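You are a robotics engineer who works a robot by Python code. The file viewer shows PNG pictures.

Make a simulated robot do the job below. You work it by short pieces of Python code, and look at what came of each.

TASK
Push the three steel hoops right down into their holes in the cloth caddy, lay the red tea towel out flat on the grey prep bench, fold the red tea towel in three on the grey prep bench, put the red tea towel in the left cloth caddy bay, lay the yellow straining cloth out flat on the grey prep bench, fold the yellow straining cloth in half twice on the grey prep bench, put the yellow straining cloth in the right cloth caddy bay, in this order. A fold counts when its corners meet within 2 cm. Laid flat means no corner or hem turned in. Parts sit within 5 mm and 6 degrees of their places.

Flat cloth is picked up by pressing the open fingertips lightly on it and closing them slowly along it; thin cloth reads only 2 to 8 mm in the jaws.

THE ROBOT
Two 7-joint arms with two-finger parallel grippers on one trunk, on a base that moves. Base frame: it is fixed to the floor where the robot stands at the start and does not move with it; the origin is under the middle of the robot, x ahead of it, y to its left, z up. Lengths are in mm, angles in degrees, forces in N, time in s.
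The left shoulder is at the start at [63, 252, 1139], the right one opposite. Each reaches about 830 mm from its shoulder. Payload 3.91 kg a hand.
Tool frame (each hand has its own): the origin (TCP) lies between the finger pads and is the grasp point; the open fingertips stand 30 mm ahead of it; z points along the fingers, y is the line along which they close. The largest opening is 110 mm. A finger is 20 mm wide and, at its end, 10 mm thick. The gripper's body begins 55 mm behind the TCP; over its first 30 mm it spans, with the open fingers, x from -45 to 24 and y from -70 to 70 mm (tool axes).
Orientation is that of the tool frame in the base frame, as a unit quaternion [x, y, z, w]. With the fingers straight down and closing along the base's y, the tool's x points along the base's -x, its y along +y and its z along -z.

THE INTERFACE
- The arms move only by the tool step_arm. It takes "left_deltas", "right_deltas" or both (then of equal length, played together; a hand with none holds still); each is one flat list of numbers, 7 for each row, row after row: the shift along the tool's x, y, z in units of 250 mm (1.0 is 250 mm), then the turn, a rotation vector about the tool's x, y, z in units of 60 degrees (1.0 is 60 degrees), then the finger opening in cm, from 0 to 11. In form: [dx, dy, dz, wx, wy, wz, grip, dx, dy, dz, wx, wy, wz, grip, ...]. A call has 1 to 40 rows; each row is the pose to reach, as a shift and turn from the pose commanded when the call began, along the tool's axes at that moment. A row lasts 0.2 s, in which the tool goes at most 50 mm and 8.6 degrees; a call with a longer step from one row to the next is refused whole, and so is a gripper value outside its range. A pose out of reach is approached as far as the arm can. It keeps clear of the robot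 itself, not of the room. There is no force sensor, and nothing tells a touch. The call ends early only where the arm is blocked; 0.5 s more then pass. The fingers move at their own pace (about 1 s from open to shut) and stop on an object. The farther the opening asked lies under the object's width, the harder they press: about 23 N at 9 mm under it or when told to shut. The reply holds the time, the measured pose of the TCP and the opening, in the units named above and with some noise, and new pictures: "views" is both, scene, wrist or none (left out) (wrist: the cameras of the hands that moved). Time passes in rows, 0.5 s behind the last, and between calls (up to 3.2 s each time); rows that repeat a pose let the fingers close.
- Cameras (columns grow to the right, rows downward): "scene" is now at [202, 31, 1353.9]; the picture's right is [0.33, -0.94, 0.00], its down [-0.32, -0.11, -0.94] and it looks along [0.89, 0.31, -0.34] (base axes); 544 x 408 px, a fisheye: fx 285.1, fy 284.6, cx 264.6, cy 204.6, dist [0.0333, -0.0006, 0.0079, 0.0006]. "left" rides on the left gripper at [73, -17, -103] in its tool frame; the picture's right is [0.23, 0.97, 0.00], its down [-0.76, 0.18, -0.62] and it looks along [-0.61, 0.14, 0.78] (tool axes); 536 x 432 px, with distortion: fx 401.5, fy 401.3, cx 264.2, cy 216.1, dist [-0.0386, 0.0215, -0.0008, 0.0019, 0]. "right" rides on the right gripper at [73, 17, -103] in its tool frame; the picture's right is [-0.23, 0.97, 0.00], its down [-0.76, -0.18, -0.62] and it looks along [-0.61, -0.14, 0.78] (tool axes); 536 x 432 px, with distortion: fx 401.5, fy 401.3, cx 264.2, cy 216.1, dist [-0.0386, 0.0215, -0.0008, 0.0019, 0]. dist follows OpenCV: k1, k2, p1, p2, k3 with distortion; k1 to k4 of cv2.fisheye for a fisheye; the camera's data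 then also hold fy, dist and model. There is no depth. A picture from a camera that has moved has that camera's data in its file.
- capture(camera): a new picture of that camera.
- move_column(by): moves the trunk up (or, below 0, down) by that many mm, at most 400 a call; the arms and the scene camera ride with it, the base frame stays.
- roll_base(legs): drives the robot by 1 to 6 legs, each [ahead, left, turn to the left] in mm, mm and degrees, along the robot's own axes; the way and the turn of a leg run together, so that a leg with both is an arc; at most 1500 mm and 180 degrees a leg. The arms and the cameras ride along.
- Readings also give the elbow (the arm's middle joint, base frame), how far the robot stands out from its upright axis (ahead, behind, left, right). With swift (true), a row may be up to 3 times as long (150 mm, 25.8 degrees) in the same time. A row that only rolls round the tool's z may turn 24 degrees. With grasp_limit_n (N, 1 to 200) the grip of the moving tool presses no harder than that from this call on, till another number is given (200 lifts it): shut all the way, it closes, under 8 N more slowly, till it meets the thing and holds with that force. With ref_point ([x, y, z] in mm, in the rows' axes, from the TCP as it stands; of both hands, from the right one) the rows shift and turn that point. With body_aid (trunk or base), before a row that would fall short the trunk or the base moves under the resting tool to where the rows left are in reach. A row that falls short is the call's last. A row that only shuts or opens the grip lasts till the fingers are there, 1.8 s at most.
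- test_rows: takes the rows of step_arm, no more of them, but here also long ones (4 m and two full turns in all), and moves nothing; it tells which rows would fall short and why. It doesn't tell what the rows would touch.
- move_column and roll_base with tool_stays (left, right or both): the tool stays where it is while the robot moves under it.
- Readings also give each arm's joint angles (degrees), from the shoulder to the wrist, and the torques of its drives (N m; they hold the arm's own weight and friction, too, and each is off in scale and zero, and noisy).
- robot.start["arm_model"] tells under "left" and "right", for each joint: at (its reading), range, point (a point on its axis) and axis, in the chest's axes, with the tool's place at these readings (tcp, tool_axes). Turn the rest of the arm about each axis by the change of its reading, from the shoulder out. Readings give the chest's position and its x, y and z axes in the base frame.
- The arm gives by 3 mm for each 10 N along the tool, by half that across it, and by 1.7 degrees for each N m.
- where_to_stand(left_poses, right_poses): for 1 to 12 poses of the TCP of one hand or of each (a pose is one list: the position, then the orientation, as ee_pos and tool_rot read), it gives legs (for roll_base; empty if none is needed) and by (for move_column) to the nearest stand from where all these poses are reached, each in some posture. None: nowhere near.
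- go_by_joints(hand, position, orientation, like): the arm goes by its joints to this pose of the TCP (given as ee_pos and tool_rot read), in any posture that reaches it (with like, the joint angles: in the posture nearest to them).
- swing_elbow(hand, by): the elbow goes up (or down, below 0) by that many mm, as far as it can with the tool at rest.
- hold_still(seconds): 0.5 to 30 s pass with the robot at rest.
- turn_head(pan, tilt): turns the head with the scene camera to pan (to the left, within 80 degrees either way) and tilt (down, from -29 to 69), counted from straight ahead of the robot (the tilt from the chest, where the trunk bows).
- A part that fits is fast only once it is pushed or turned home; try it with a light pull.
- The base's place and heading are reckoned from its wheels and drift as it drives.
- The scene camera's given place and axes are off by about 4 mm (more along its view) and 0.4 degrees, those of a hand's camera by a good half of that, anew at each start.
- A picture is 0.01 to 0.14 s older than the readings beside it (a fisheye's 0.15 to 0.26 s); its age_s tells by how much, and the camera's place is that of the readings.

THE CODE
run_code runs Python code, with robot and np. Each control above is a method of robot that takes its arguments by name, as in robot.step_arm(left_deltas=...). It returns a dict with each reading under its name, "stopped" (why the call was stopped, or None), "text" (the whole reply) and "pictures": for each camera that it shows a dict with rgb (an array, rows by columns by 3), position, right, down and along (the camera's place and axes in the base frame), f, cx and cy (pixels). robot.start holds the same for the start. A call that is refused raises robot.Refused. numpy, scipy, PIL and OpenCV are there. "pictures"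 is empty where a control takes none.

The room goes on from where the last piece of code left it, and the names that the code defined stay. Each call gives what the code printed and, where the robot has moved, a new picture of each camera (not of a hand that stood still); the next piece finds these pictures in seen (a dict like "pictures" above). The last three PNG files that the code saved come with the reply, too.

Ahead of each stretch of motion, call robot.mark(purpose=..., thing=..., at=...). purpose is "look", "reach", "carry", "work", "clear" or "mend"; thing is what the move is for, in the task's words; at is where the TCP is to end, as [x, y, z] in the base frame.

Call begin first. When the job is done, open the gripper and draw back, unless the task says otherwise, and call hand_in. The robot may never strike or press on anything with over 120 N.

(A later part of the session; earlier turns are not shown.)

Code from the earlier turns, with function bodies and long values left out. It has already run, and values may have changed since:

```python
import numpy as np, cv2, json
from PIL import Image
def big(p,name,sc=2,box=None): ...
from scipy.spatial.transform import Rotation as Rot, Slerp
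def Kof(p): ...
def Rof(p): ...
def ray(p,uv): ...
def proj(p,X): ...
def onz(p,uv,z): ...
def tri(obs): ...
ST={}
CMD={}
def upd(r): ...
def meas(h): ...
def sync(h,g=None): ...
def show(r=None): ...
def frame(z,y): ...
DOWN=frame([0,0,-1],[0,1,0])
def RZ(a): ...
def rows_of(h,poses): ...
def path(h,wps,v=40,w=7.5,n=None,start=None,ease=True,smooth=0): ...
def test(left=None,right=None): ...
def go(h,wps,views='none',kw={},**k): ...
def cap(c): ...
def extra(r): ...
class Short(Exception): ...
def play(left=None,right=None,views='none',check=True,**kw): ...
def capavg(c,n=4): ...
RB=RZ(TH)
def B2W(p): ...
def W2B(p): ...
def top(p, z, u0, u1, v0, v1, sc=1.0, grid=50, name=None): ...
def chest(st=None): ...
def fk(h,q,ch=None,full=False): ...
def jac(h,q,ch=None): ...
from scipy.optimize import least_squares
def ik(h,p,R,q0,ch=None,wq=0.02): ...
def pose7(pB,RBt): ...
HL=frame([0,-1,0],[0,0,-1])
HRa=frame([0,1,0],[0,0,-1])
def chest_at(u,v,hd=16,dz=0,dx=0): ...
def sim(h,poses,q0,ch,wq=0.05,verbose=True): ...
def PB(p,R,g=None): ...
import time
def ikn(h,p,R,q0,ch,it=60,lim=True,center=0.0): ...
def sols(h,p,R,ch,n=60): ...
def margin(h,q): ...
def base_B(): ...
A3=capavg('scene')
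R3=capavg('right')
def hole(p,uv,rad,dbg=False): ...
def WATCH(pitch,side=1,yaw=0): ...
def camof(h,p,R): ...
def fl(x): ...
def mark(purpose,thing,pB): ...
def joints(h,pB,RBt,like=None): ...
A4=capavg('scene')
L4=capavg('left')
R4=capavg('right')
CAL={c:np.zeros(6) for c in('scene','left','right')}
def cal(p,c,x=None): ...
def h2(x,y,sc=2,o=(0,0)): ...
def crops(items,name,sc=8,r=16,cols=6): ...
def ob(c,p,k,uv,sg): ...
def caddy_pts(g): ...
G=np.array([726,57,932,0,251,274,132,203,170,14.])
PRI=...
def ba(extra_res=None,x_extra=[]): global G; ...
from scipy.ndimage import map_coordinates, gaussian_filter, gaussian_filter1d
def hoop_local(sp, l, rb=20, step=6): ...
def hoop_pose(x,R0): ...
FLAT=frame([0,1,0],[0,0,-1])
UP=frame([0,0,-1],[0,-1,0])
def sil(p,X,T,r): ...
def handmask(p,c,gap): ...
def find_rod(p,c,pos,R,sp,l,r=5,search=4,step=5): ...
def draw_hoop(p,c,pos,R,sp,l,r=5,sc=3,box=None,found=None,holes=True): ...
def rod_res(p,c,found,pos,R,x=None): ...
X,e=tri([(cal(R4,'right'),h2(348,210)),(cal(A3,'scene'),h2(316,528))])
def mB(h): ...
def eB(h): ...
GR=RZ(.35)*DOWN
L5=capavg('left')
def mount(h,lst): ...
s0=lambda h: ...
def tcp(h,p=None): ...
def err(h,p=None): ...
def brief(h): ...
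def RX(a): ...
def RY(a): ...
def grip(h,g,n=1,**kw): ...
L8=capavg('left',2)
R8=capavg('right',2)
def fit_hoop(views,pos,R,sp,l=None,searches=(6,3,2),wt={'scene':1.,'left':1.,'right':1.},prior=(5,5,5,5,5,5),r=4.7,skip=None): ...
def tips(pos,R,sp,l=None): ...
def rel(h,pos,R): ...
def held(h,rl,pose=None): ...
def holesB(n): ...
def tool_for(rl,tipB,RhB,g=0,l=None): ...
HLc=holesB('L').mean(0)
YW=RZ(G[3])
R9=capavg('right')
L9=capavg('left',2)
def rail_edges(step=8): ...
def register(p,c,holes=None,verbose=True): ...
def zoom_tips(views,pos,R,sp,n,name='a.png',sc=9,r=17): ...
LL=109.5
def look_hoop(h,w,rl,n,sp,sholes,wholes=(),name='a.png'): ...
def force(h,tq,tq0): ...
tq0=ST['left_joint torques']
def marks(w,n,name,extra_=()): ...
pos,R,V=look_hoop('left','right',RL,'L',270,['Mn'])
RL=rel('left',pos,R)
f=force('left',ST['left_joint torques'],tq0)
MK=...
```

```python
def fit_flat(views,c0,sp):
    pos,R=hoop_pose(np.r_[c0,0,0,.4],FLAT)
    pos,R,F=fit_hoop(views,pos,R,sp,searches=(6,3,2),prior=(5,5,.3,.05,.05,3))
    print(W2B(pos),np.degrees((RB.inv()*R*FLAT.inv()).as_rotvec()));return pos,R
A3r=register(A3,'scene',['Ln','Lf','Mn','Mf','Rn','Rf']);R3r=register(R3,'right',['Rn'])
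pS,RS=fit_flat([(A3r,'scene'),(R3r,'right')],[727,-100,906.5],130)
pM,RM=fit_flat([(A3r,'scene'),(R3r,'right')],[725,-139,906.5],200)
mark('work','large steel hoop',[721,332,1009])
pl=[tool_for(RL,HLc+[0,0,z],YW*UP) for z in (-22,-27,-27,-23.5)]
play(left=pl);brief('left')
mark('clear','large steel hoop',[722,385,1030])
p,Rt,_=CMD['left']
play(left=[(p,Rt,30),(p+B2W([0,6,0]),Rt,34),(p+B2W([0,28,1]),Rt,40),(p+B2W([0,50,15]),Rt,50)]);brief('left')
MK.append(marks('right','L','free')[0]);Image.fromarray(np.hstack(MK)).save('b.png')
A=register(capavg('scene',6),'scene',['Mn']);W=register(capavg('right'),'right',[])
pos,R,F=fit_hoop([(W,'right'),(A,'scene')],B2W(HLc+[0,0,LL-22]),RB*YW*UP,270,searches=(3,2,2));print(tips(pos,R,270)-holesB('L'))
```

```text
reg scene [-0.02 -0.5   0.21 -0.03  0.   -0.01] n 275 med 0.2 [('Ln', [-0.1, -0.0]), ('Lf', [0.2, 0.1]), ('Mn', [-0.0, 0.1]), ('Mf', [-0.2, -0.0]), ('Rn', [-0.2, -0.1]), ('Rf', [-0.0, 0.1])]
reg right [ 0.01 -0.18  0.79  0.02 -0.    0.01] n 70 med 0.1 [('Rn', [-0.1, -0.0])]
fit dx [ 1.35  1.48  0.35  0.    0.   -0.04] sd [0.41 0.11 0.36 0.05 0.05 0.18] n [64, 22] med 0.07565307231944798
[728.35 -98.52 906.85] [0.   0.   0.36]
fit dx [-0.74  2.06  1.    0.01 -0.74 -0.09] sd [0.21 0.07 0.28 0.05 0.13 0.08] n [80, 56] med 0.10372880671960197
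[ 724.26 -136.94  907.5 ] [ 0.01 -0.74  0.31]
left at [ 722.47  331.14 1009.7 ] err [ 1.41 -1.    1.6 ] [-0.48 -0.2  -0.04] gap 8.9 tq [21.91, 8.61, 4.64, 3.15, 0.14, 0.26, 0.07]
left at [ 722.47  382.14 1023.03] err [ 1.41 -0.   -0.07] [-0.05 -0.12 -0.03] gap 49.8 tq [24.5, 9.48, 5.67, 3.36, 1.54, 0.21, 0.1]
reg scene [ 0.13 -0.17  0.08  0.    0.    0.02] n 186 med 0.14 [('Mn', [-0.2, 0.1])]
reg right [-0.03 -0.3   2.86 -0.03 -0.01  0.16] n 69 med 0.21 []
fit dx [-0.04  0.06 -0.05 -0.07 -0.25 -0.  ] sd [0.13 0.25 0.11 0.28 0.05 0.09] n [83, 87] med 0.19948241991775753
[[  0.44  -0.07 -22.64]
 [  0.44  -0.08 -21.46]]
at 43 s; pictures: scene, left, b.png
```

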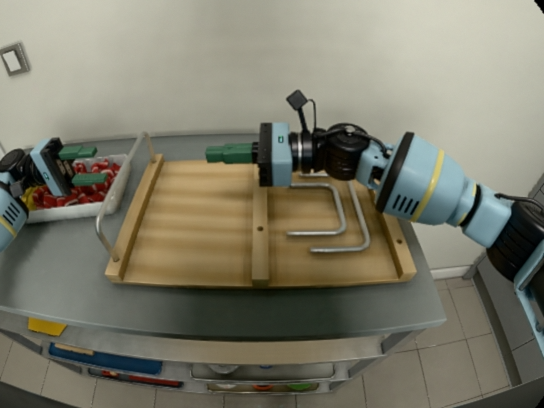

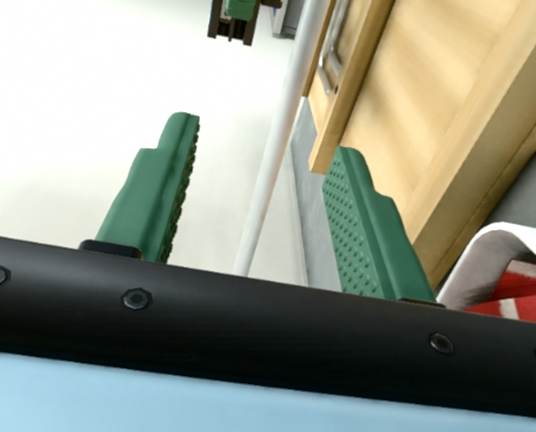

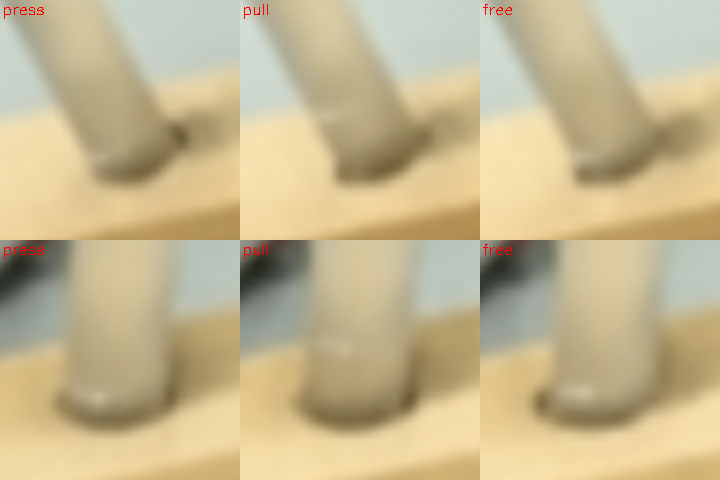

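```python
ch=chest()
WL=WATCH(20,-1,3)
c=camof('left',B2W([730,165,1045]),RB*WL);print(W2B(c['position']),proj(c,B2W(np.r_[holesB('M'),holesB('M')+[0,0,112]])).round(0).tolist())
WL=WATCH(14,-1,3)
c=camof('left',B2W([730,175,1050]),RB*WL);print(W2B(c['position']),proj(c,B2W(np.r_[holesB('M'),holesB('M')+[0,0,112]])).round(0).tolist())
pl=path('left',[PB([724,380,1100],HL*Rot.from_euler('z',-25,degrees=True),90),PB([728,270,1110],WL,110),PB([730,175,1050],WL,110)],smooth=1)
pr=path('right',[PB([720,-40,1070],WATCH(40,1,-2),30),PB([728.4,-98.5,1020],GR,30)],w=8.3)
print(len(pl),len(pr),test(left=pl,right=pr))
print(np.degrees((RB.inv()*CMD['left'][1]).inv().__mul__(WL).as_rotvec()))
qa,e=sim('right',pr+[PB([728.4,-98.5,960],GR,30)],ST['right_joint angles'],ch,verbose=4)
qb,e=ik('right',B2W([722,34,1040]),RB*HRa,[108,33,-98,79,9,45,-20],ch);print(qb,e)
for a in np.linspace(0,1,7):
    t,Rt=fk('right',qa+(qb-qa)*a,ch);print(W2B(t).round(0),'z',W2B(Rt[:,2]),'legs',W2B(Rt[:,1]))
```

```text
[ 743.22  237.61 1148.83] [[343.0, 193.0], [167.0, 151.0], [427.0, 70.0], [170.0, -1.0]]
[ 742.67  258.06 1145.75] [[336.0, 209.0], [166.0, 170.0], [409.0, 86.0], [174.0, 23.0]]
Traceback (most recent call last):
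  File "code38", line 9, in <module>
    print(len(pl),len(pr),test(left=pl,right=pr))
                          ~~~~^^^^^^^^^^^^^^^^^^
  File "code3", line 64, in test
    r=robot.test_rows(**a); return r['text']
Refused: give rows for one hand, or as many for the one as for the other
at 43 s; pictures: none, as the robot has not moved
```

```python
def test(left=None,right=None):
    n=max(len(left or []),len(right or []))
    a={h+'_deltas':rows_of(h,(list(x)+[x[-1]]*(n-len(x)))[:40]) for h,x in(('left',left),('right',right)) if x}
    return robot.test_rows(**a)['text']
print(np.degrees(((RB.inv()*CMD['left'][1]).inv()*WL).as_rotvec()))
print(len(pl),len(pr),test(left=pl,right=pr))
qa,e=sim('right',pr+[PB([728.4,-98.5,960],GR,30)],ST['right_joint angles'],ch,verbose=4)
qb,e=ik('right',B2W([722,34,1040]),RB*HRa,[108,33,-98,79,9,45,-20],ch);print(qb,e)
for a in np.linspace(0,1,7):
    t,Rt=fk('right',qa+(qb-qa)*a,ch);print(W2B(t).round(0),'z',W2B(Rt[:,2]),'legs',W2B(Rt[:,1]))
```

```text
[ -8.02 -12.93 -89.82]
17 18 every row is in reach
   0 [ 713.   98. 1043.] [103.  27. -84.  84. -23.  33. -80.] e 0.0 elb [ 510. -328. 1077.]
   4 [ 720.  -39. 1070.] [ 131.   38. -104.   86.  -37.   52.  -58.] e 0.0 elb [ 479. -384. 1208.]
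   8 [ 723.  -59. 1054.] [ 131.   31. -104.   75.  -43.   72.  -84.] e 0.0 elb [ 500. -348. 1212.]
   12 [ 725.  -77. 1038.] [ 133.   26. -106.   71.  -54.   83. -108.] e 0.0 elb [ 510. -320. 1224.]
   16 [ 728.  -96. 1022.] [ 136.   24. -109.   77.  -68.   83. -129.] e 0.0 elb [ 509. -312. 1237.]
   18 [728. -99. 960.] [ 131.   24. -112.   80.  -74.   77. -130.] e 0.0 elb [ 515. -313. 1211.]
[109.94  33.32 -98.    81.21   9.62  43.28 -17.82] 0.0009269447571464676
[728. -98. 960.] z [-0.  0. -1.] legs [-0.01  1.   -0.  ]
[701. -56. 951.] z [-0.15  0.27 -0.95] legs [0.41 0.89 0.19]
[682. -17. 957.] z [-0.25  0.52 -0.82] legs [0.77 0.62 0.16]
[674.  13. 976.] z [-0.29  0.73 -0.63] legs [ 0.95  0.28 -0.11]
[679.  32. 999.] z [-0.25  0.88 -0.4 ] legs [ 0.87  0.02 -0.5 ]
[ 696.   39. 1023.] z [-0.15  0.97 -0.19] legs [ 0.51 -0.08 -0.85]
[ 722.   34. 1040.] z [-0.  1. -0.] legs [ 0.  0. -1.]
at 43 s; pictures: scene
```

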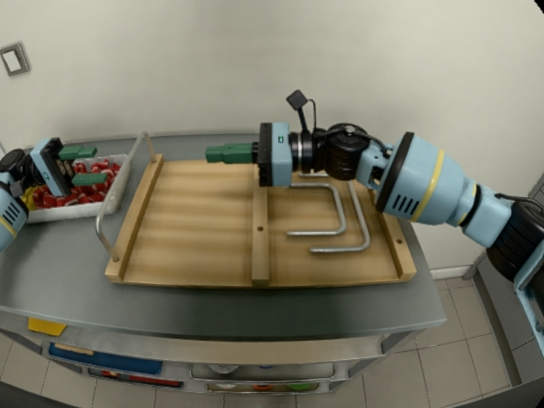

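```python
mark('reach','small steel hoop',[728.4,-98.5,931])
pl=path('left',[PB([724,385,1105],HL*Rot.from_euler('z',-35,degrees=True),90),PB([728,270,1115],WL,110),PB([730,175,1050],WL,110)],smooth=1,n=20)
pr=path('right',[PB([720,-40,1070],WATCH(40,1,-2),30),PB([728.4,-98.5,1020],GR,30),PB([728.4,-98.5,975],GR,28)],w=8.3,smooth=1,n=20)
play(left=pl,right=pr);show()
R10=register(capavg('right'),'right',[]);L10=register(capavg('left'),'left',['Mn','Mf']);A10=register(capavg('scene'),'scene',['Mn','Mf'])
pS2,RS2=fit_flat([(A10,'scene'),(R10,'right'),(L10,'left')],[728.3,-98.5,906.5],130)
Image.fromarray(draw_hoop(R10,'right',pS2,RS2,130,LL,sc=2)).save('a.png')
```

```text
left [ 655.4  370.1 1051.5] z [0.315, -0.918, -0.242] y [-0.946, -0.325, 0.001] gap 107.6 err [1.92 0.66 1.5 ] rerr 0.1
   q [89.9, 42.4, -56.3, 84.6, 133.6, -58.3, 114.7] tq [26.38, 3.68, 7.16, 2.55, 1.13, 0.59, 0.1] elb [298.0, 616.1, 1042.0]
right [725.8 108.  975.1] z [-0.006, -0.001, -1.0] y [-0.283, 0.959, 0.001] gap 28.0 err [-1.53  1.91  0.1 ] rerr 0.4
   q [133.1, 23.7, -113.4, 79.6, -71.2, 77.3, -130.3] tq [21.82, 0.13, 7.02, -2.36, 0.02, 0.01, 0.07] elb [576.8, -159.8, 1221.7]
t 47.2 stopped None base [128.4, 93.8, 15.6] chest [170.4, 102.6, 1151.3] trunk [-405.0, 109.0] out [651.0, 288.0, 538.0, 439.0]
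reg right [ 0.33 -0.83  1.29  0.03  0.06  0.05] n 28 med 0.14 []
reg left [ 3.52  0.43 -0.89  0.17 -0.14 -0.26] n 117 med 0.18 [('Mn', [0.0, -0.0]), ('Mf', [-0.0, 0.0])]
reg scene [ 0.08 -0.23  0.23  0.    0.04  0.05] n 227 med 0.11 [('Mn', [-0.3, 0.0]), ('Mf', [-0.0, -0.0])]
fit dx [-1.95  0.71 -0.08 -0.02  2.15 -0.08] sd [0.13 0.04 0.13 0.06 0.13 0.09] n [60, 36, 55] med 0.193132058308383
[726.35 -97.79 906.42] [-0.02  2.15  0.32]
at 47 s; pictures: scene, right, left, a.png
```

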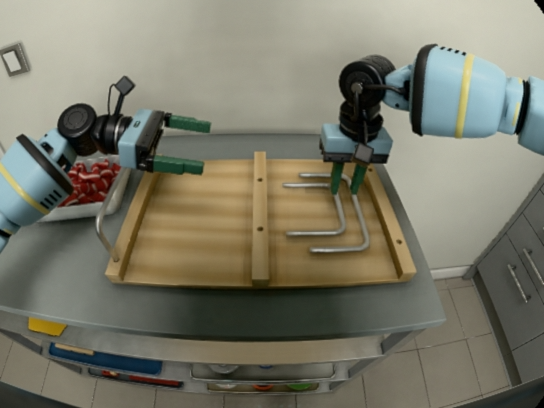

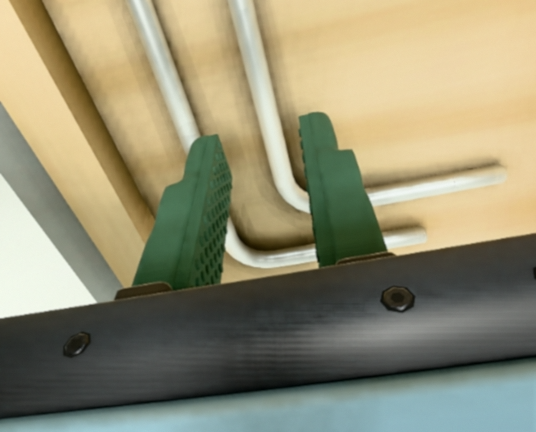

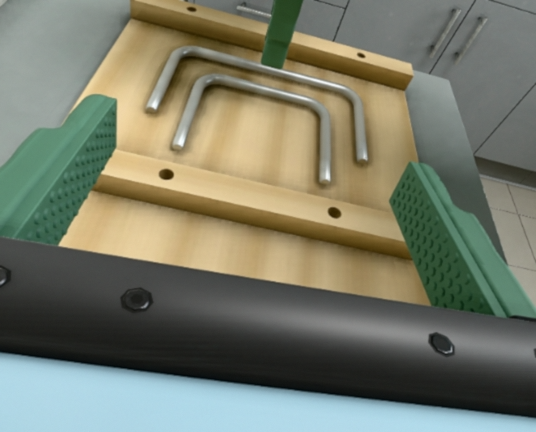

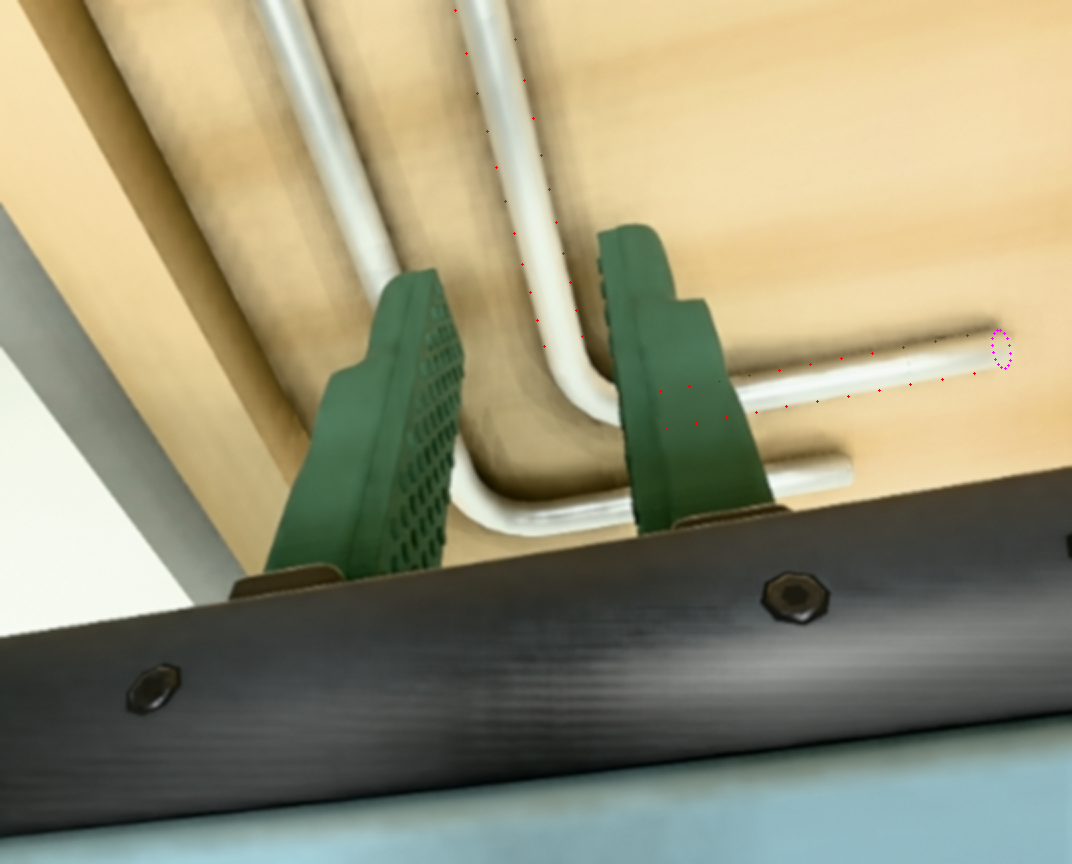

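```python
def raw_obs(p,c,holes):
    pr=register(p,c,holes,verbose=False);q=cal(pr,c)
    X,T=rail_edges();im=p['rgb'].astype(float);m=handmask(p,c,0);P=caddy_pts(G);se=1.5
    wood=(im[...,0]>im[...,2]*1.25)&(im[...,0]>im[...,1])&(im[...,0]<1.5*im[...,1]);wood=cv2.dilate(wood.astype(np.uint8),np.ones((3,3)))>0
    HO=[(k,hole(p,proj(q,P[k]),5.5*q['f']/np.linalg.norm(P[k]-q['position'])*1.25+1.3)) for k in holes]
    uv=proj(q,X);t2=proj(q,X+T)-uv;t2/=np.linalg.norm(t2,axis=1)[:,None];E=[]
    front=((X-q['position'])@q['along'])/np.linalg.norm(X-q['position'],axis=1)>(.7 if c!='scene' else 0)
    for i in range(len(X)):
        if not front[i] or uv[i].min()<7 or uv[i,0]>im.shape[1]-8 or uv[i,1]>im.shape[0]-8: continue
        if m[int(uv[i,1]),int(uv[i,0])] or not wood[int(round(uv[i,1])),int(round(uv[i,0]))]: continue
        n=np.array([-t2[i,1],t2[i,0]]);ss=np.arange(-se-2,se+2,.1);pts=uv[i]+ss[:,None]*n
        prof=np.mean([[map_coordinates(im[...,k],[pts[:,1]+o*t2[i,1],pts[:,0]+o*t2[i,0]],order=1) for k in range(3)] for o in(-1,0,1)],0)
        g=np.sqrt((gaussian_filter1d(prof,5,axis=1,order=1)**2).sum(0))*10;g[np.abs(ss)>se]=0;j=g.argmax()
        if g[j]>12 and abs(ss[j])<se-.15: E.append((i,pts[j],n))
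    return dict(p=p,c=c,HO=HO,I=np.array([e[0] for e in E]),U=np.array([e[1] for e in E]),N=np.array([e[2] for e in E]))
L10raw=capavg('left');R10raw=capavg('right');A10raw=capavg('scene')
DS=[raw_obs(*a) for a in[(A3,'scene',['Ln','Lf','Mn','Mf','Rn','Rf']),(A4,'scene',['Ln','Lf','Mn','Mf','Rn','Rf']),(A10raw,'scene',['Mn','Mf']),(R3,'right',['Rn']),(R4,'right',['Ln','Mf']),(R8,'right',['Ln','Mf']),(R9,'right',['Lf']),(R10raw,'right',[]),(L4,'left',['Mf']),(L8,'left',['Mf']),(L5,'left',[]),(L10raw,'left',['Mn','Mf','Rn','Rf']),(L9,'left',['Mf'])]]
Xref,_=rail_edges();Gref=G.copy()
loc=RZ(Gref[3]).inv().apply(W2B(Xref)-Gref[:3]);kk=np.round(loc[:,1]/Gref[4]);fy=(loc[:,1]-kk*Gref[4])/Gref[9];fx=loc[:,0]/Gref[8]
def edgesG(g): return B2W(RZ(g[3]).apply(np.c_[fx*g[8],kk*g[4]+fy*g[9],0*fx])+g[:3])
def rob(r): return np.sign(r)*np.sqrt(2*1.5**2*np.log1p(.5*(r/1.5)**2))
def f(x):
    g=x[:10];C=dict(zip(('scene','left','right'),x[10:28].reshape(3,6)));P=caddy_pts(g);Xe=edgesG(g);r=[(g[5:8]-[270,130,200])/.2]
    for d,y in zip(DS,x[28:].reshape(-1,6)):
        q=cal(cal(d['p'],d['c'],y),d['c'],C[d['c']])
        r.append(rob(((proj(q,Xe[d['I']])-d['U'])*d['N']).sum(1)/.5)*.5)
        for k,u in d['HO']: r.append(rob((proj(q,P[k])-u)/.2))
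        r.append(y/[.8,.8,.8,.06,.06,.06])
    for c in C: r.append(C[c]/PRI[c])
    return np.concatenate(r)
t0=time.time();o=least_squares(f,np.r_[G,CAL['scene'],CAL['left'],CAL['right'],np.zeros(6*len(DS))],max_nfev=15);x=o.x
print(time.time()-t0,x[:10],x[10:28].reshape(3,6),x[28:].reshape(-1,6),np.sqrt(np.diag(np.linalg.inv(o.jac.T@o.jac)))[:28],sep='\n')
G=x[:10]
for c,y in zip(('scene','left','right'),x[10:28].reshape(3,6)): CAL[c]=y
YW=RZ(G[3])
R10=register(R10raw,'right',[]);L10=register(L10raw,'left',['Mn','Mf','Rn','Rf']);A10=register(A10raw,'scene',['Mn','Mf'])
pS2,RS2=fit_flat([(A10,'scene'),(L10,'left')],[728.3,-98.5,906.5],130)
pM2,RM2=fit_flat([(A10,'scene'),(L10,'left')],[724.3,-137,906.5],200)
```

```text
4.861809968948364
[722.92  59.32 922.65   0.26 247.2  270.09 129.89 199.99 164.66  13.07]
[[-3.72  3.18 10.79 -0.19  0.15 -0.18]
 [-0.49  0.39 -1.43  0.1   0.05 -0.05]
 [-0.42  0.77  2.31 -0.1  -0.07  0.04]]
[[-0.23  0.1  -0.04 -0.   -0.01 -0.02]
 [-0.02  0.1   0.3   0.    0.01  0.  ]
 [-0.02  0.03  0.02 -0.    0.01  0.02]
 [-0.05  0.25  0.02 -0.01 -0.01  0.  ]
 [-0.12  0.1  -0.17  0.01  0.01 -0.04]
 [-0.03  0.29 -0.35 -0.    0.    0.02]
 [-0.42 -0.3   0.66  0.   -0.01  0.01]
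 [ 0.53 -0.17  0.02 -0.    0.    0.01]
 [-0.81 -0.25  0.51  0.01 -0.02 -0.02]
 [-0.57 -0.74 -0.5   0.02 -0.01  0.  ]
 [ 0.49  0.34 -0.24  0.    0.01 -0.01]
 [ 0.65 -0.5  -0.48  0.03  0.02  0.03]
 [ 0.14  1.25  0.6  -0.06  0.01  0.01]]
[0.49 0.43 0.48 0.07 0.31 0.19 0.16 0.17 0.21 0.04 0.87 0.87 0.98 0.08 0.07 0.06 0.54 0.59 0.65 0.08 0.06 0.07 0.67 0.58 0.73 0.07 0.08 0.07]
reg right [ 0.59 -0.1  -0.05 -0.02  0.01  0.02] n 28 med 0.1 []
reg left [ 1.07 -0.2  -0.42  0.09 -0.06  0.02] n 118 med 0.09 [('Mn', [0.0, 0.0]), ('Mf', [0.0, -0.0]), ('Rn', [-0.5, 3.2]), ('Rf', [-0.0, 0.8])]
reg scene [-0.08  0.06 -0.01 -0.    0.02  0.03] n 227 med 0.1 [('Mn', [-0.3, 0.1]), ('Mf', [-0.0, -0.0])]
fit dx [-1.75  0.99 -0.16 -0.01  1.93 -0.37] sd [0.26 0.25 0.22 0.05 0.26 0.21] n [60, 55] med 0.2366703857113787
[726.55 -97.51 906.34] [-0.01  1.93  0.03]
fit dx [ 0.17  0.86 -0.38  0.01  0.41 -0.29] sd [0.18 0.23 0.16 0.05 0.12 0.16] n [62, 61] med 0.13220613195721415
[ 724.47 -136.14  906.12] [0.01 0.41 0.11]
at 47 s; pictures: none, as the robot has not moved
```

```python
mark('reach','small steel hoop',[727.5,-98,931])
GR=RZ(.25)*DOWN
pr=[PB([728,-98.2,962],GR,26),PB([727.6,-98,946],GR,25),PB([727.5,-98,936],GR,24),PB([727.5,-98,931],GR,22)]
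play(right=pr);brief('right')
play(right=[PB([727.5,-98,931],GR,g) for g in(12,0,0)]);brief('right')
big(capavg('right',2),'a.png')
```

```text
right at [728.31 -97.71 929.91] err [ 0.81  0.29 -1.09] [0.03 0.2  0.14] gap 22.3 tq [22.02, 0.19, 7.02, -2.13, 0.03, 0.02, -0.01]
right at [728.41 -97.83 930.23] err [ 0.91  0.17 -0.77] [-0.02  0.19  0.13] gap 9.1 tq [22.1, 0.26, 7.41, -2.31, 0.03, -0.04, 0.0]
at 50 s; pictures: scene, right, a.png
```

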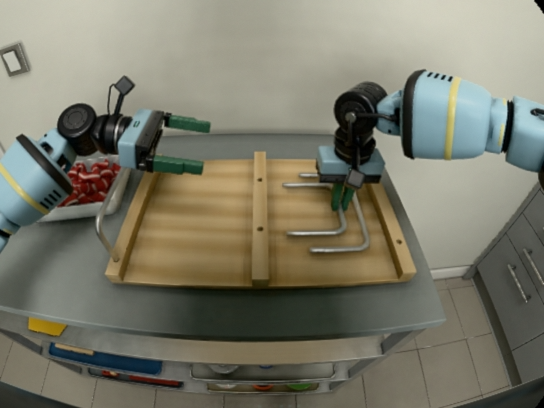

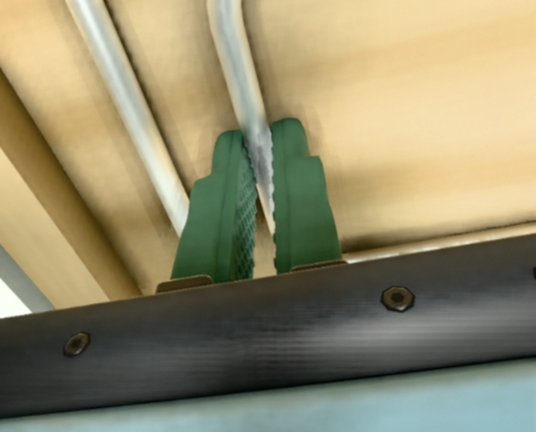

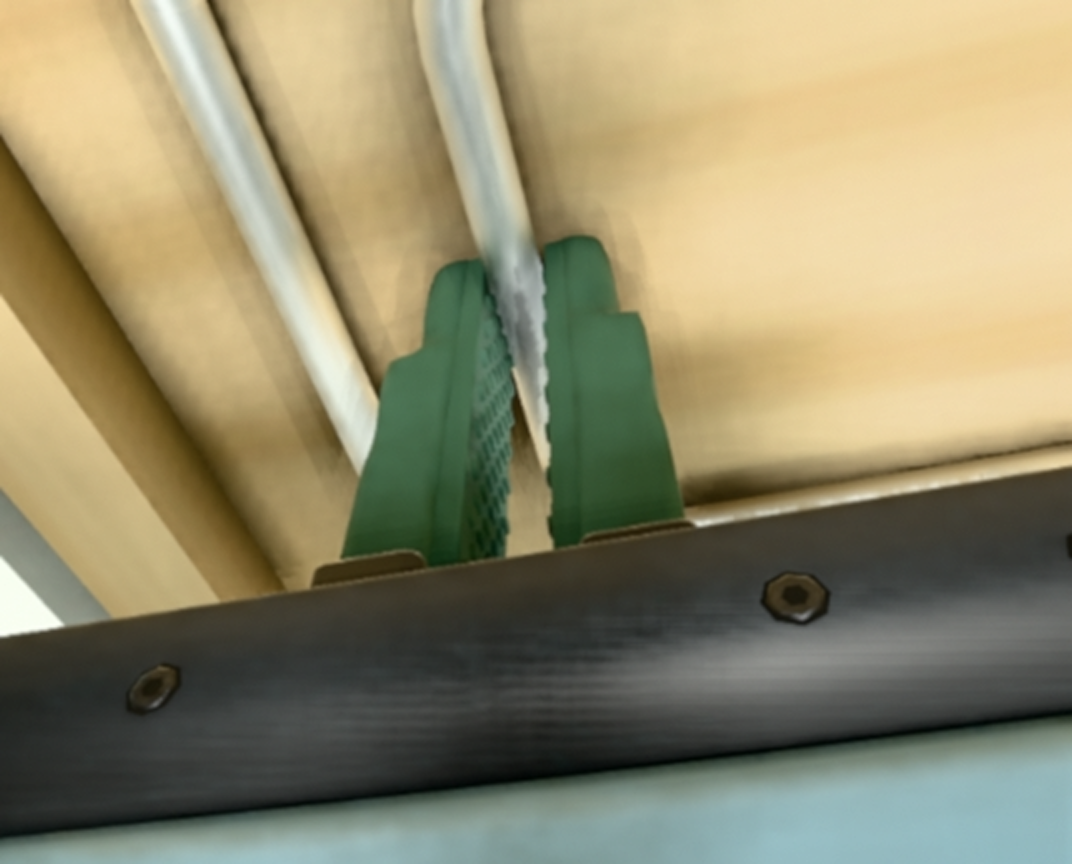

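```python
RS_=(np.array([0,0,24.5]),(RB*GR).inv()*RB*RZ(.25)*FLAT)
UP2=RZ(180)*UP
def swing_path(rl,Hc,sp,N=22,vmid=None):
    ch=chest();p0,R0,_=CMD['right'];pe,Re,_=tool_for(rl,Hc+[0,0,5],YW*UP2)
    qa,_=ik('right',p0+[0,0,50],R0,ST['right_joint angles'],ch);qb,e=ik('right',pe,Re,[108,33,-98,79,9,45,-20],ch)
    Ra=Rot.from_matrix(fk('right',qa,ch)[1]);Rb_=Rot.from_matrix(fk('right',qb,ch)[1])
    out=[(p0+[0,0,8],R0,0),(p0+[0,0,25],R0,0)]
    for i in range(1,N+1):
        t=i/N;a=t-np.sin(2*np.pi*t)/(2*np.pi)*.35
        R=Rot.from_matrix(fk('right',qa+(qb-qa)*a,ch)[1])
        if i==N: R=Re
        p=p0+(pe-p0)*a**1.5;p[2]=p0[2]+25+(pe[2]+14-p0[2]-25)*np.sin(np.pi/2*t)**.9
        out.append((p,R,0))
    out+=[(pe+[0,0,5],Re,0),(pe,Re,0)]
    for i,o in enumerate(out):
        pos,R=held('right',rl,o);T=tips(pos,R,sp)
        if i%3==0: print(i,W2B(o[0]).round(0),T.round(0).tolist(),'%.1f'%(np.degrees((out[i-1][1].inv()*o[1]).magnitude()) if i else 0))
    print('max turn',max(np.degrees((a[1].inv()*b[1]).magnitude()) for a,b in zip(out,out[1:])))
    return out
HMc=holesB('M').mean(0)
pr=swing_path(RS_,HMc,130,N=27);print(test(right=pr))
```

```text
0 [728. -98. 939.] [[662.0, 11.0, 915.0], [792.0, 12.0, 915.0]] 0.0
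3 [727. -97. 970.] [[674.0, 21.0, 957.0], [803.0, 7.0, 950.0]] 4.3
6 [727. -91. 987.] [[698.0, 35.0, 993.0], [821.0, -3.0, 969.0]] 5.4
9 [ 727.  -82. 1002.] [[735.0, 45.0, 1028.0], [837.0, -18.0, 978.0]] 7.1
12 [ 726.  -67. 1016.] [[780.0, 46.0, 1049.0], [842.0, -34.0, 968.0]] 8.7
15 [ 726.  -47. 1027.] [[822.0, 38.0, 1047.0], [825.0, -42.0, 944.0]] 9.5
18 [ 725.  -25. 1037.] [[842.0, 30.0, 1022.0], [785.0, -32.0, 922.0]] 9.1
21 [ 724.   -4. 1044.] [[837.0, 31.0, 990.0], [737.0, -7.0, 915.0]] 7.8
24 [ 724.   15. 1049.] [[818.0, 40.0, 964.0], [696.0, 23.0, 922.0]] 6.1
27 [ 723.   30. 1051.] [[796.0, 54.0, 946.0], [666.0, 50.0, 936.0]] 5.0
30 [ 723.   35. 1037.] [[788.0, 60.0, 928.0], [658.0, 59.0, 928.0]] 0.0
max turn 9.523017442981953
every row is in reach
at 50 s; pictures: scene
```

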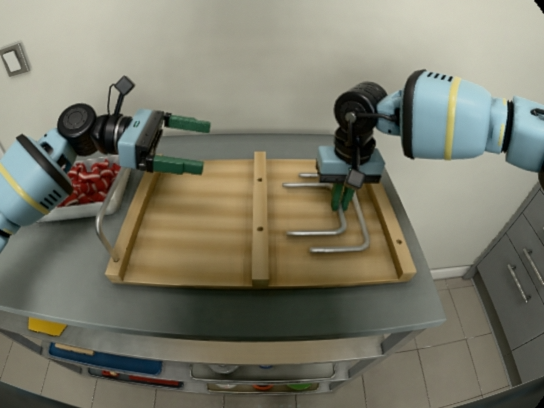

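```python
def swing_path(rl,Hc,sp,N=25,zc=950):
    ch=chest();p0,R0,_=CMD['right'];pe,Re,_=tool_for(rl,Hc+[0,0,4],YW*UP2)
    qa,_=ik('right',p0+[0,0,50],R0,ST['right_joint angles'],ch);qb,e=ik('right',pe,Re,[108,33,-98,79,9,45,-20],ch)
    aa=np.linspace(0,1,101);Rs=[Rot.from_matrix(fk('right',qa+(qb-qa)*a,ch)[1]) for a in aa]
    S=np.r_[0,np.cumsum([(a.inv()*b).magnitude() for a,b in zip(Rs,Rs[1:])])];S/=S[-1]
    w=np.ones(N);w[0]=w[-1]=.45;w[1]=w[-2]=.85;ts=np.cumsum(w)/w.sum()
    out=[(p0+[0,0,8],R0,0),(p0+[0,0,27],R0,0)];zs=[]
    for t in ts:
        a=np.interp(t,S,aa);R=Rot.from_matrix(fk('right',qa+(qb-qa)*a,ch)[1]) if t<.9999 else Re
        p=p0+(pe-p0)*t**1.3;p[2]=p0[2]+27+(pe[2]+14-p0[2]-27)*np.sin(np.pi/2*t)**.8
        low=tips(*held('right',rl,(p,R)),sp)[:,2].min();need=np.interp(t,[0,.15,.85,1],[930,zc,zc,939])
        zs.append(max(p[2],p[2]+need-low));out.append((p,R,0))
    zs=np.array(zs);z2=zs.copy()
    for _ in range(6): z2[1:-1]=np.maximum(zs[1:-1],(z2[:-2]+z2[1:-1]+z2[2:])/3)
    for o,z in zip(out[2:],z2): o[0][2]=z
    out+=[(pe+[0,0,5],Re,0),(pe,Re,0)]
    for i,o in enumerate(out):
        if i%3==0: print(i,W2B(o[0]).round(0),tips(*held('right',rl,o),sp).round(0).tolist())
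    print('max turn',max(np.degrees((a[1].inv()*b[1]).magnitude()) for a,b in zip(out,out[1:])),'max step',max(np.linalg.norm(a[0]-b[0]) for a,b in zip(out,out[1:])))
    return out
pr=swing_path(RS_,HMc,130,N=25)
mark('carry','small steel hoop',W2B(pr[-1][0]))
play(right=pr);show()
def look_hoop(h,w,rl,n,sp,sholes,wholes=(),name='a.png',se=(4,2,2),pose=None):
    A=register(capavg('scene',6),'scene',list(sholes));W=register(capavg(w),w,list(wholes))
    V=[(W,w),(A,'scene')]
    pos,R,F=fit_hoop(V,*(pose or held(h,rl)),sp,searches=se,prior=(3,3,3,1.5,1.5,1.5))
    T=tips(pos,R,sp);T=T[np.argsort(T[:,0])]
    print('tips-holes',T-holesB(n),'tilt',np.degrees((RB.inv()*R*(YW*UP2).inv()).as_rotvec()))
    zoom_tips(V,pos,R,sp,n,name);Image.fromarray(draw_hoop(W,w,pos,R,sp,LL,r=4.7,sc=2,found=F[0])).save('b.png');return pos,R,V
pos,R,V=look_hoop('right','left',RS_,'M',130,['Ln'][:0],[],se=(8,4,2,2))
```

```text
0 [728. -98. 939.] [[662.0, 11.0, 915.0], [792.0, 12.0, 915.0]]
3 [727. -95. 971.] [[677.0, 24.0, 961.0], [806.0, 7.0, 952.0]]
6 [727. -83. 992.] [[719.0, 45.0, 1010.0], [831.0, -8.0, 971.0]]
9 [ 727.  -69. 1008.] [[764.0, 51.0, 1041.0], [842.0, -25.0, 970.0]]
12 [ 726.  -53. 1024.] [[805.0, 46.0, 1053.0], [836.0, -36.0, 958.0]]
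15 [ 725.  -35. 1047.] [[832.0, 38.0, 1055.0], [811.0, -36.0, 950.0]]
18 [ 725.  -16. 1071.] [[842.0, 32.0, 1044.0], [772.0, -23.0, 950.0]]
21 [ 724.    4. 1080.] [[832.0, 35.0, 1015.0], [724.0, 4.0, 950.0]]
24 [ 723.   25. 1064.] [[804.0, 49.0, 966.0], [676.0, 41.0, 944.0]]
27 [ 723.   35. 1041.] [[788.0, 60.0, 932.0], [658.0, 59.0, 932.0]]
max turn 8.019617533706805 max step 19.0
left [ 655.4  370.3 1051.7] z [0.315, -0.918, -0.242] y [-0.946, -0.325, 0.001] gap 107.6 err [1.92 0.86 1.7 ] rerr 0.1
   q [90.5, 42.6, -56.2, 85.0, 133.5, -58.3, 115.3] tq [25.91, 3.22, 6.94, 2.43, 1.12, 0.6, 0.02] elb [301.2, 611.8, 1039.2]
right [ 686.1  232.7 1035.5] z [-0.276, 0.961, -0.002] y [-0.004, -0.003, -1.0] gap 9.1 err [ 0.67 -0.06 -0.65] rerr 0.4
   q [111.8, 32.7, -100.6, 80.7, 12.8, 43.8, -19.6] tq [22.42, 1.07, 8.54, 0.02, 0.69, 0.45, 0.06] elb [581.0, -203.2, 1108.3]
t 56.4 stopped None base [128.4, 93.8, 15.6] chest [170.4, 103.9, 1148.4] trunk [-405.0, 109.0] out [677.0, 290.0, 539.0, 481.0]
reg scene [ 0.16  0.09  0.06 -0.    0.01  0.03] n 187 med 0.11 []
reg left [ 0.24 -0.27 -0.26  0.09  0.02  0.06] n 89 med 0.07 []
fit dx [ 1.74  0.65  1.09  0.58 -0.34  1.06] sd [0.17 0.37 0.25 0.28 0.16 0.16] n [40, 31] med 0.10383159732483203
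tips-holes [[2.33 0.57 4.71]
 [2.4  2.97 5.49]] tilt [ 0.58 -0.34  1.06]
at 56 s; pictures: scene, right, a.png, b.png
```

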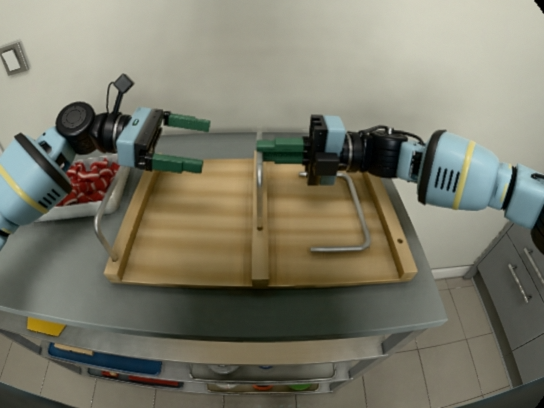

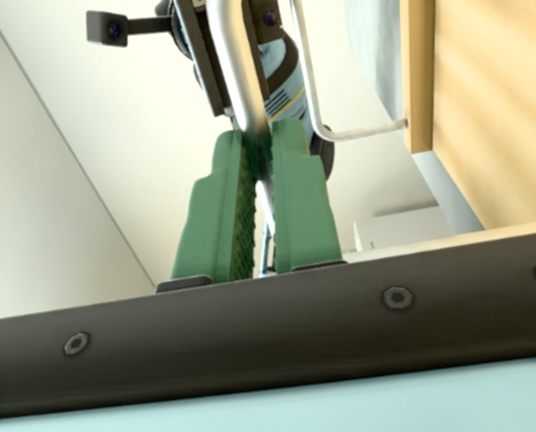

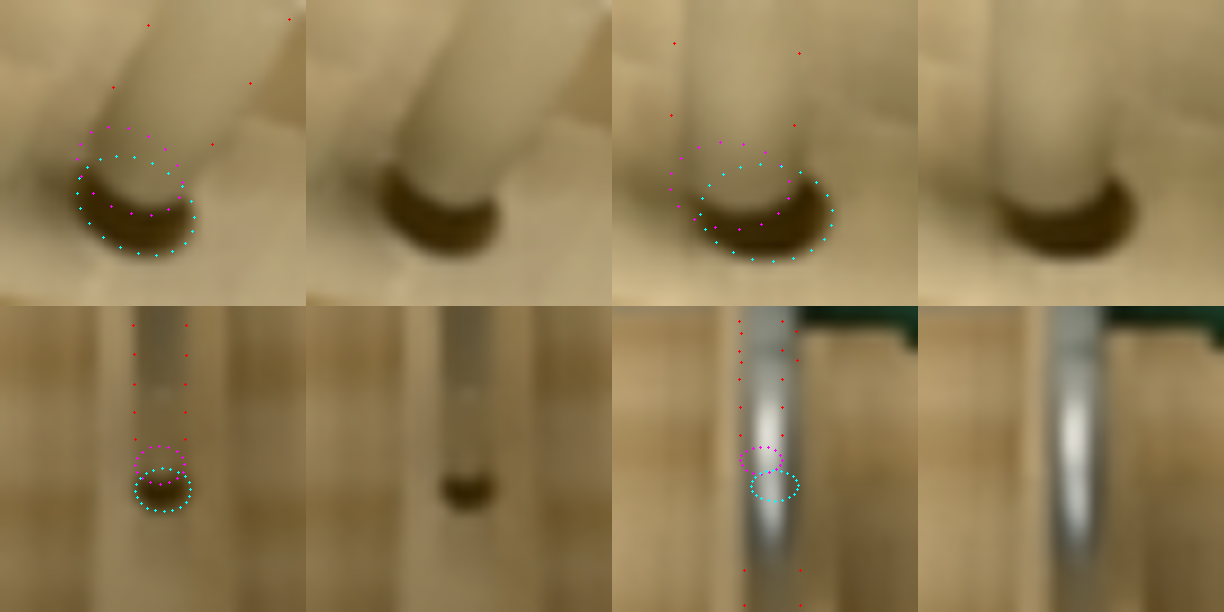

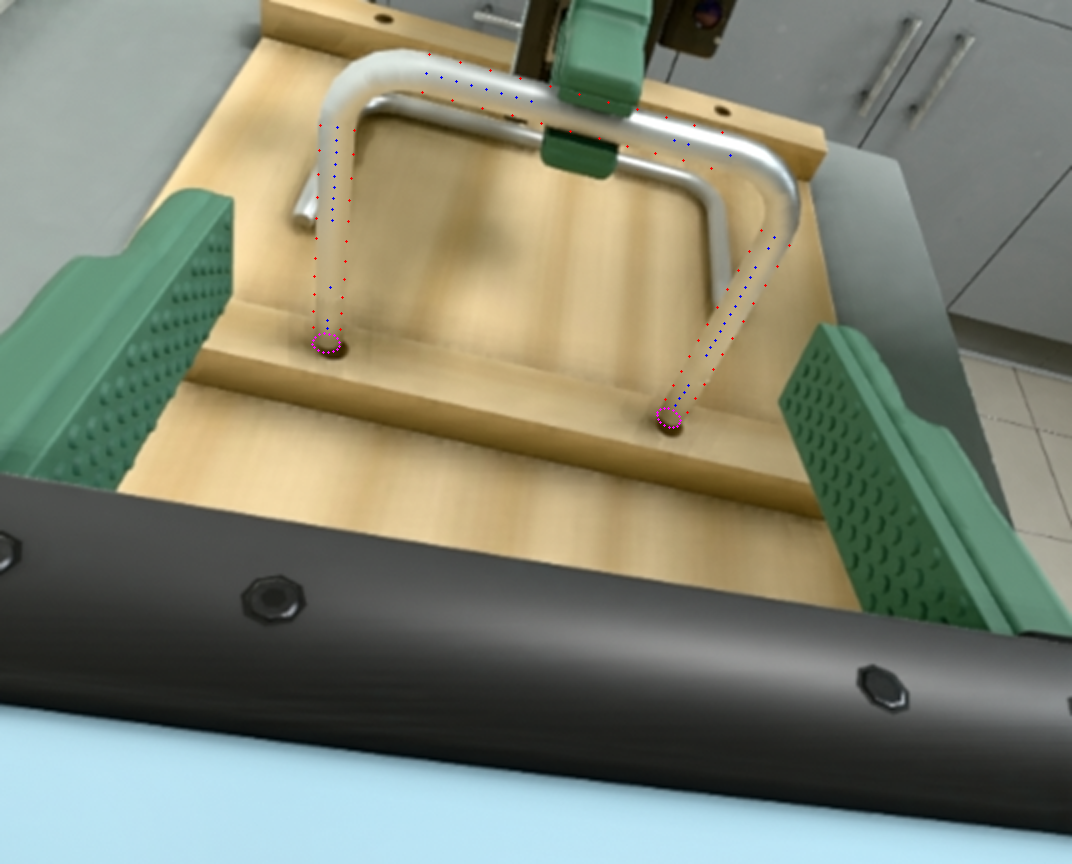

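```python
Rm=RB*RZ(.45)*RY(-.2)*RX(.4)*YW*UP2
posm=B2W(HMc+[1.9,.95,5.2])-Rm.apply([0,0,LL])
RS2_=rel('right',posm,Rm)
mark('work','small steel hoop',[722,34,1010])
play(right=path('right',[tool_for(RS2_,HMc+[0,0,1.5],YW*UP2)],n=2));brief('right')
pos,R,V=look_hoop('right','left',RS2_,'M',130,[],[],se=(2,2))
```

```text
right at [ 722.95   33.93 1033.32] err [ 1.64 -0.71  0.69] [ 0.    0.1  -0.05] gap 9.1 tq [21.57, 0.83, 9.19, 0.38, 0.82, 0.44, -0.03]
reg scene [ 0.06  0.08  0.02 -0.01  0.01  0.02] n 174 med 0.11 []
reg left [ 0.28 -0.25 -0.3   0.09  0.03  0.06] n 91 med 0.08 []
fit dx [ 0.91  0.43 -1.1   0.11 -0.24 -0.64] sd [0.17 0.36 0.25 0.28 0.15 0.2 ] n [43, 23] med 0.17275075074806978
tips-holes [[ 1.32  1.35  0.13]
 [ 1.43 -0.09  0.68]] tilt [ 0.11 -0.24 -0.64]
at 57 s; pictures: scene, right, a.png, b.png
```

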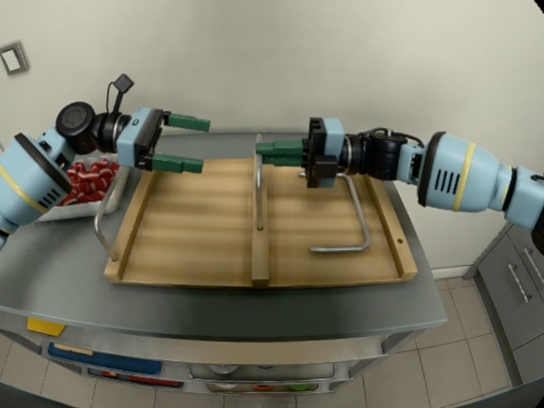

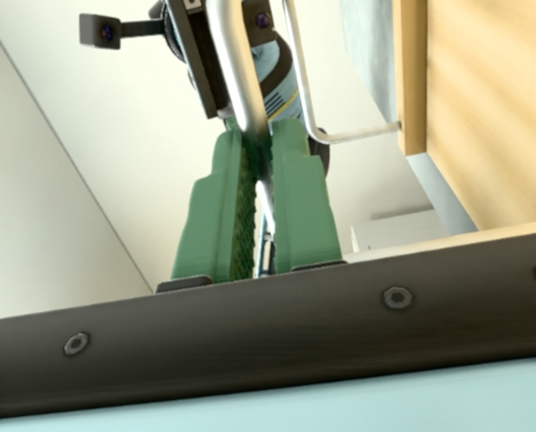

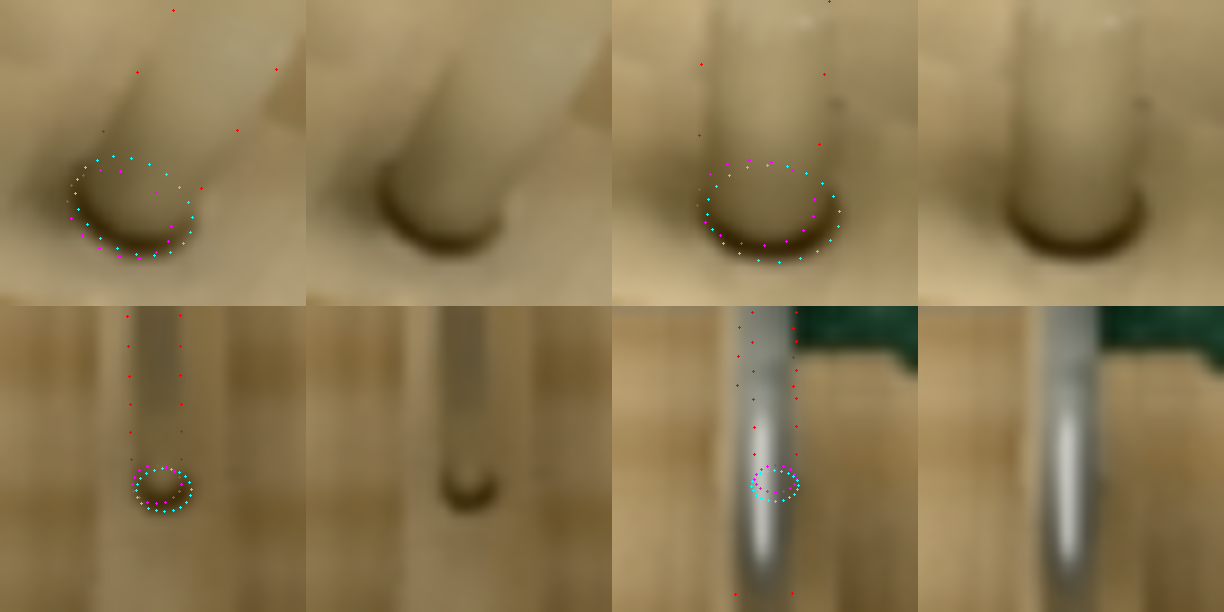

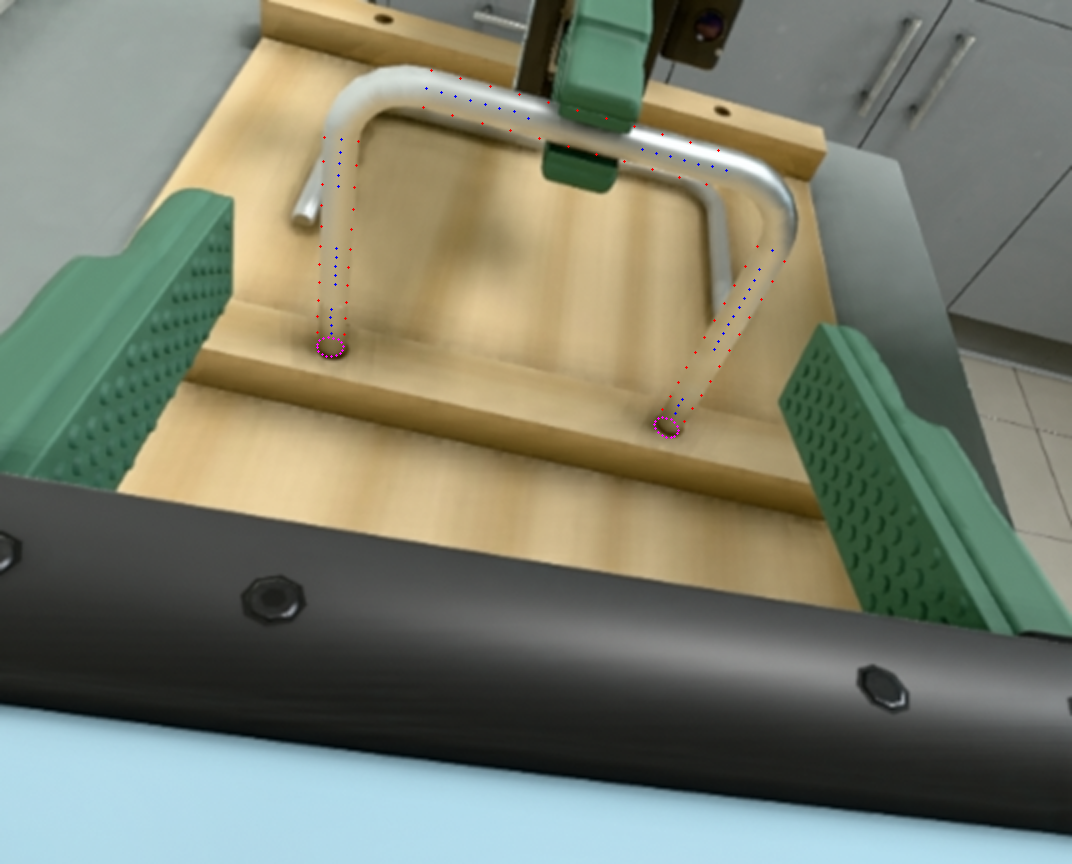

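```python
tq0=ST['right_joint torques']
play(right=[tool_for(RS2_,HMc+[0,0,z],YW*UP2) for z in (-.5,-3,-6)]);brief('right');f=force('right',ST['right_joint torques'],tq0);print(f)
MK=[marks('left','M','in')[0]]
if f[0][2]>-5 and err('right')[0][2]<3:
    play(right=[tool_for(RS2_,HMc+[0,0,z],YW*UP2) for z in (-12,-19,-26,-32,-32)]);brief('right');print(force('right',ST['right_joint torques'],tq0))
    MK.append(marks('left','M','press')[0])
    play(right=[tool_for(RS2_,HMc+[0,0,z],YW*UP2) for z in (-24,-19.5,-17.5)]);brief('right');print(force('right',ST['right_joint torques'],tq0))
    MK.append(marks('left','M','pull')[0])
Image.fromarray(np.hstack(MK)).save('a.png')
```

```text
right at [ 722.67   34.12 1025.06] err [ 1.36 -0.52 -0.07] [ 0.   -0.02 -0.06] gap 9.1 tq [21.45, 0.99, 8.99, 0.4, 0.8, 0.44, -0.01]
(array([-0.44, -0.39, -0.09]), array([-0.08,  0.04, -0.05]))
right at [ 721.96   34.84 1010.35] err [ 0.65  0.2  11.22] [ 1.36 -0.29  0.1 ] gap 9.1 tq [12.19, 1.55, 0.25, -1.44, -1.63, -1.08, -0.06]
(array([  2.98,   0.38, -19.16]), array([-0.18, -0.02,  0.52]))
right at [ 723.26   35.12 1015.33] err [1.94 0.48 1.7 ] [-0.11  0.12 -0.1 ] gap 9.1 tq [21.97, 1.32, 8.57, 0.79, 0.76, 0.34, 0.02]
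(array([-3.38, -1.36,  1.8 ]), array([-0.98,  0.21, -0.51]))
at 61 s; pictures: scene, right, a.png
```

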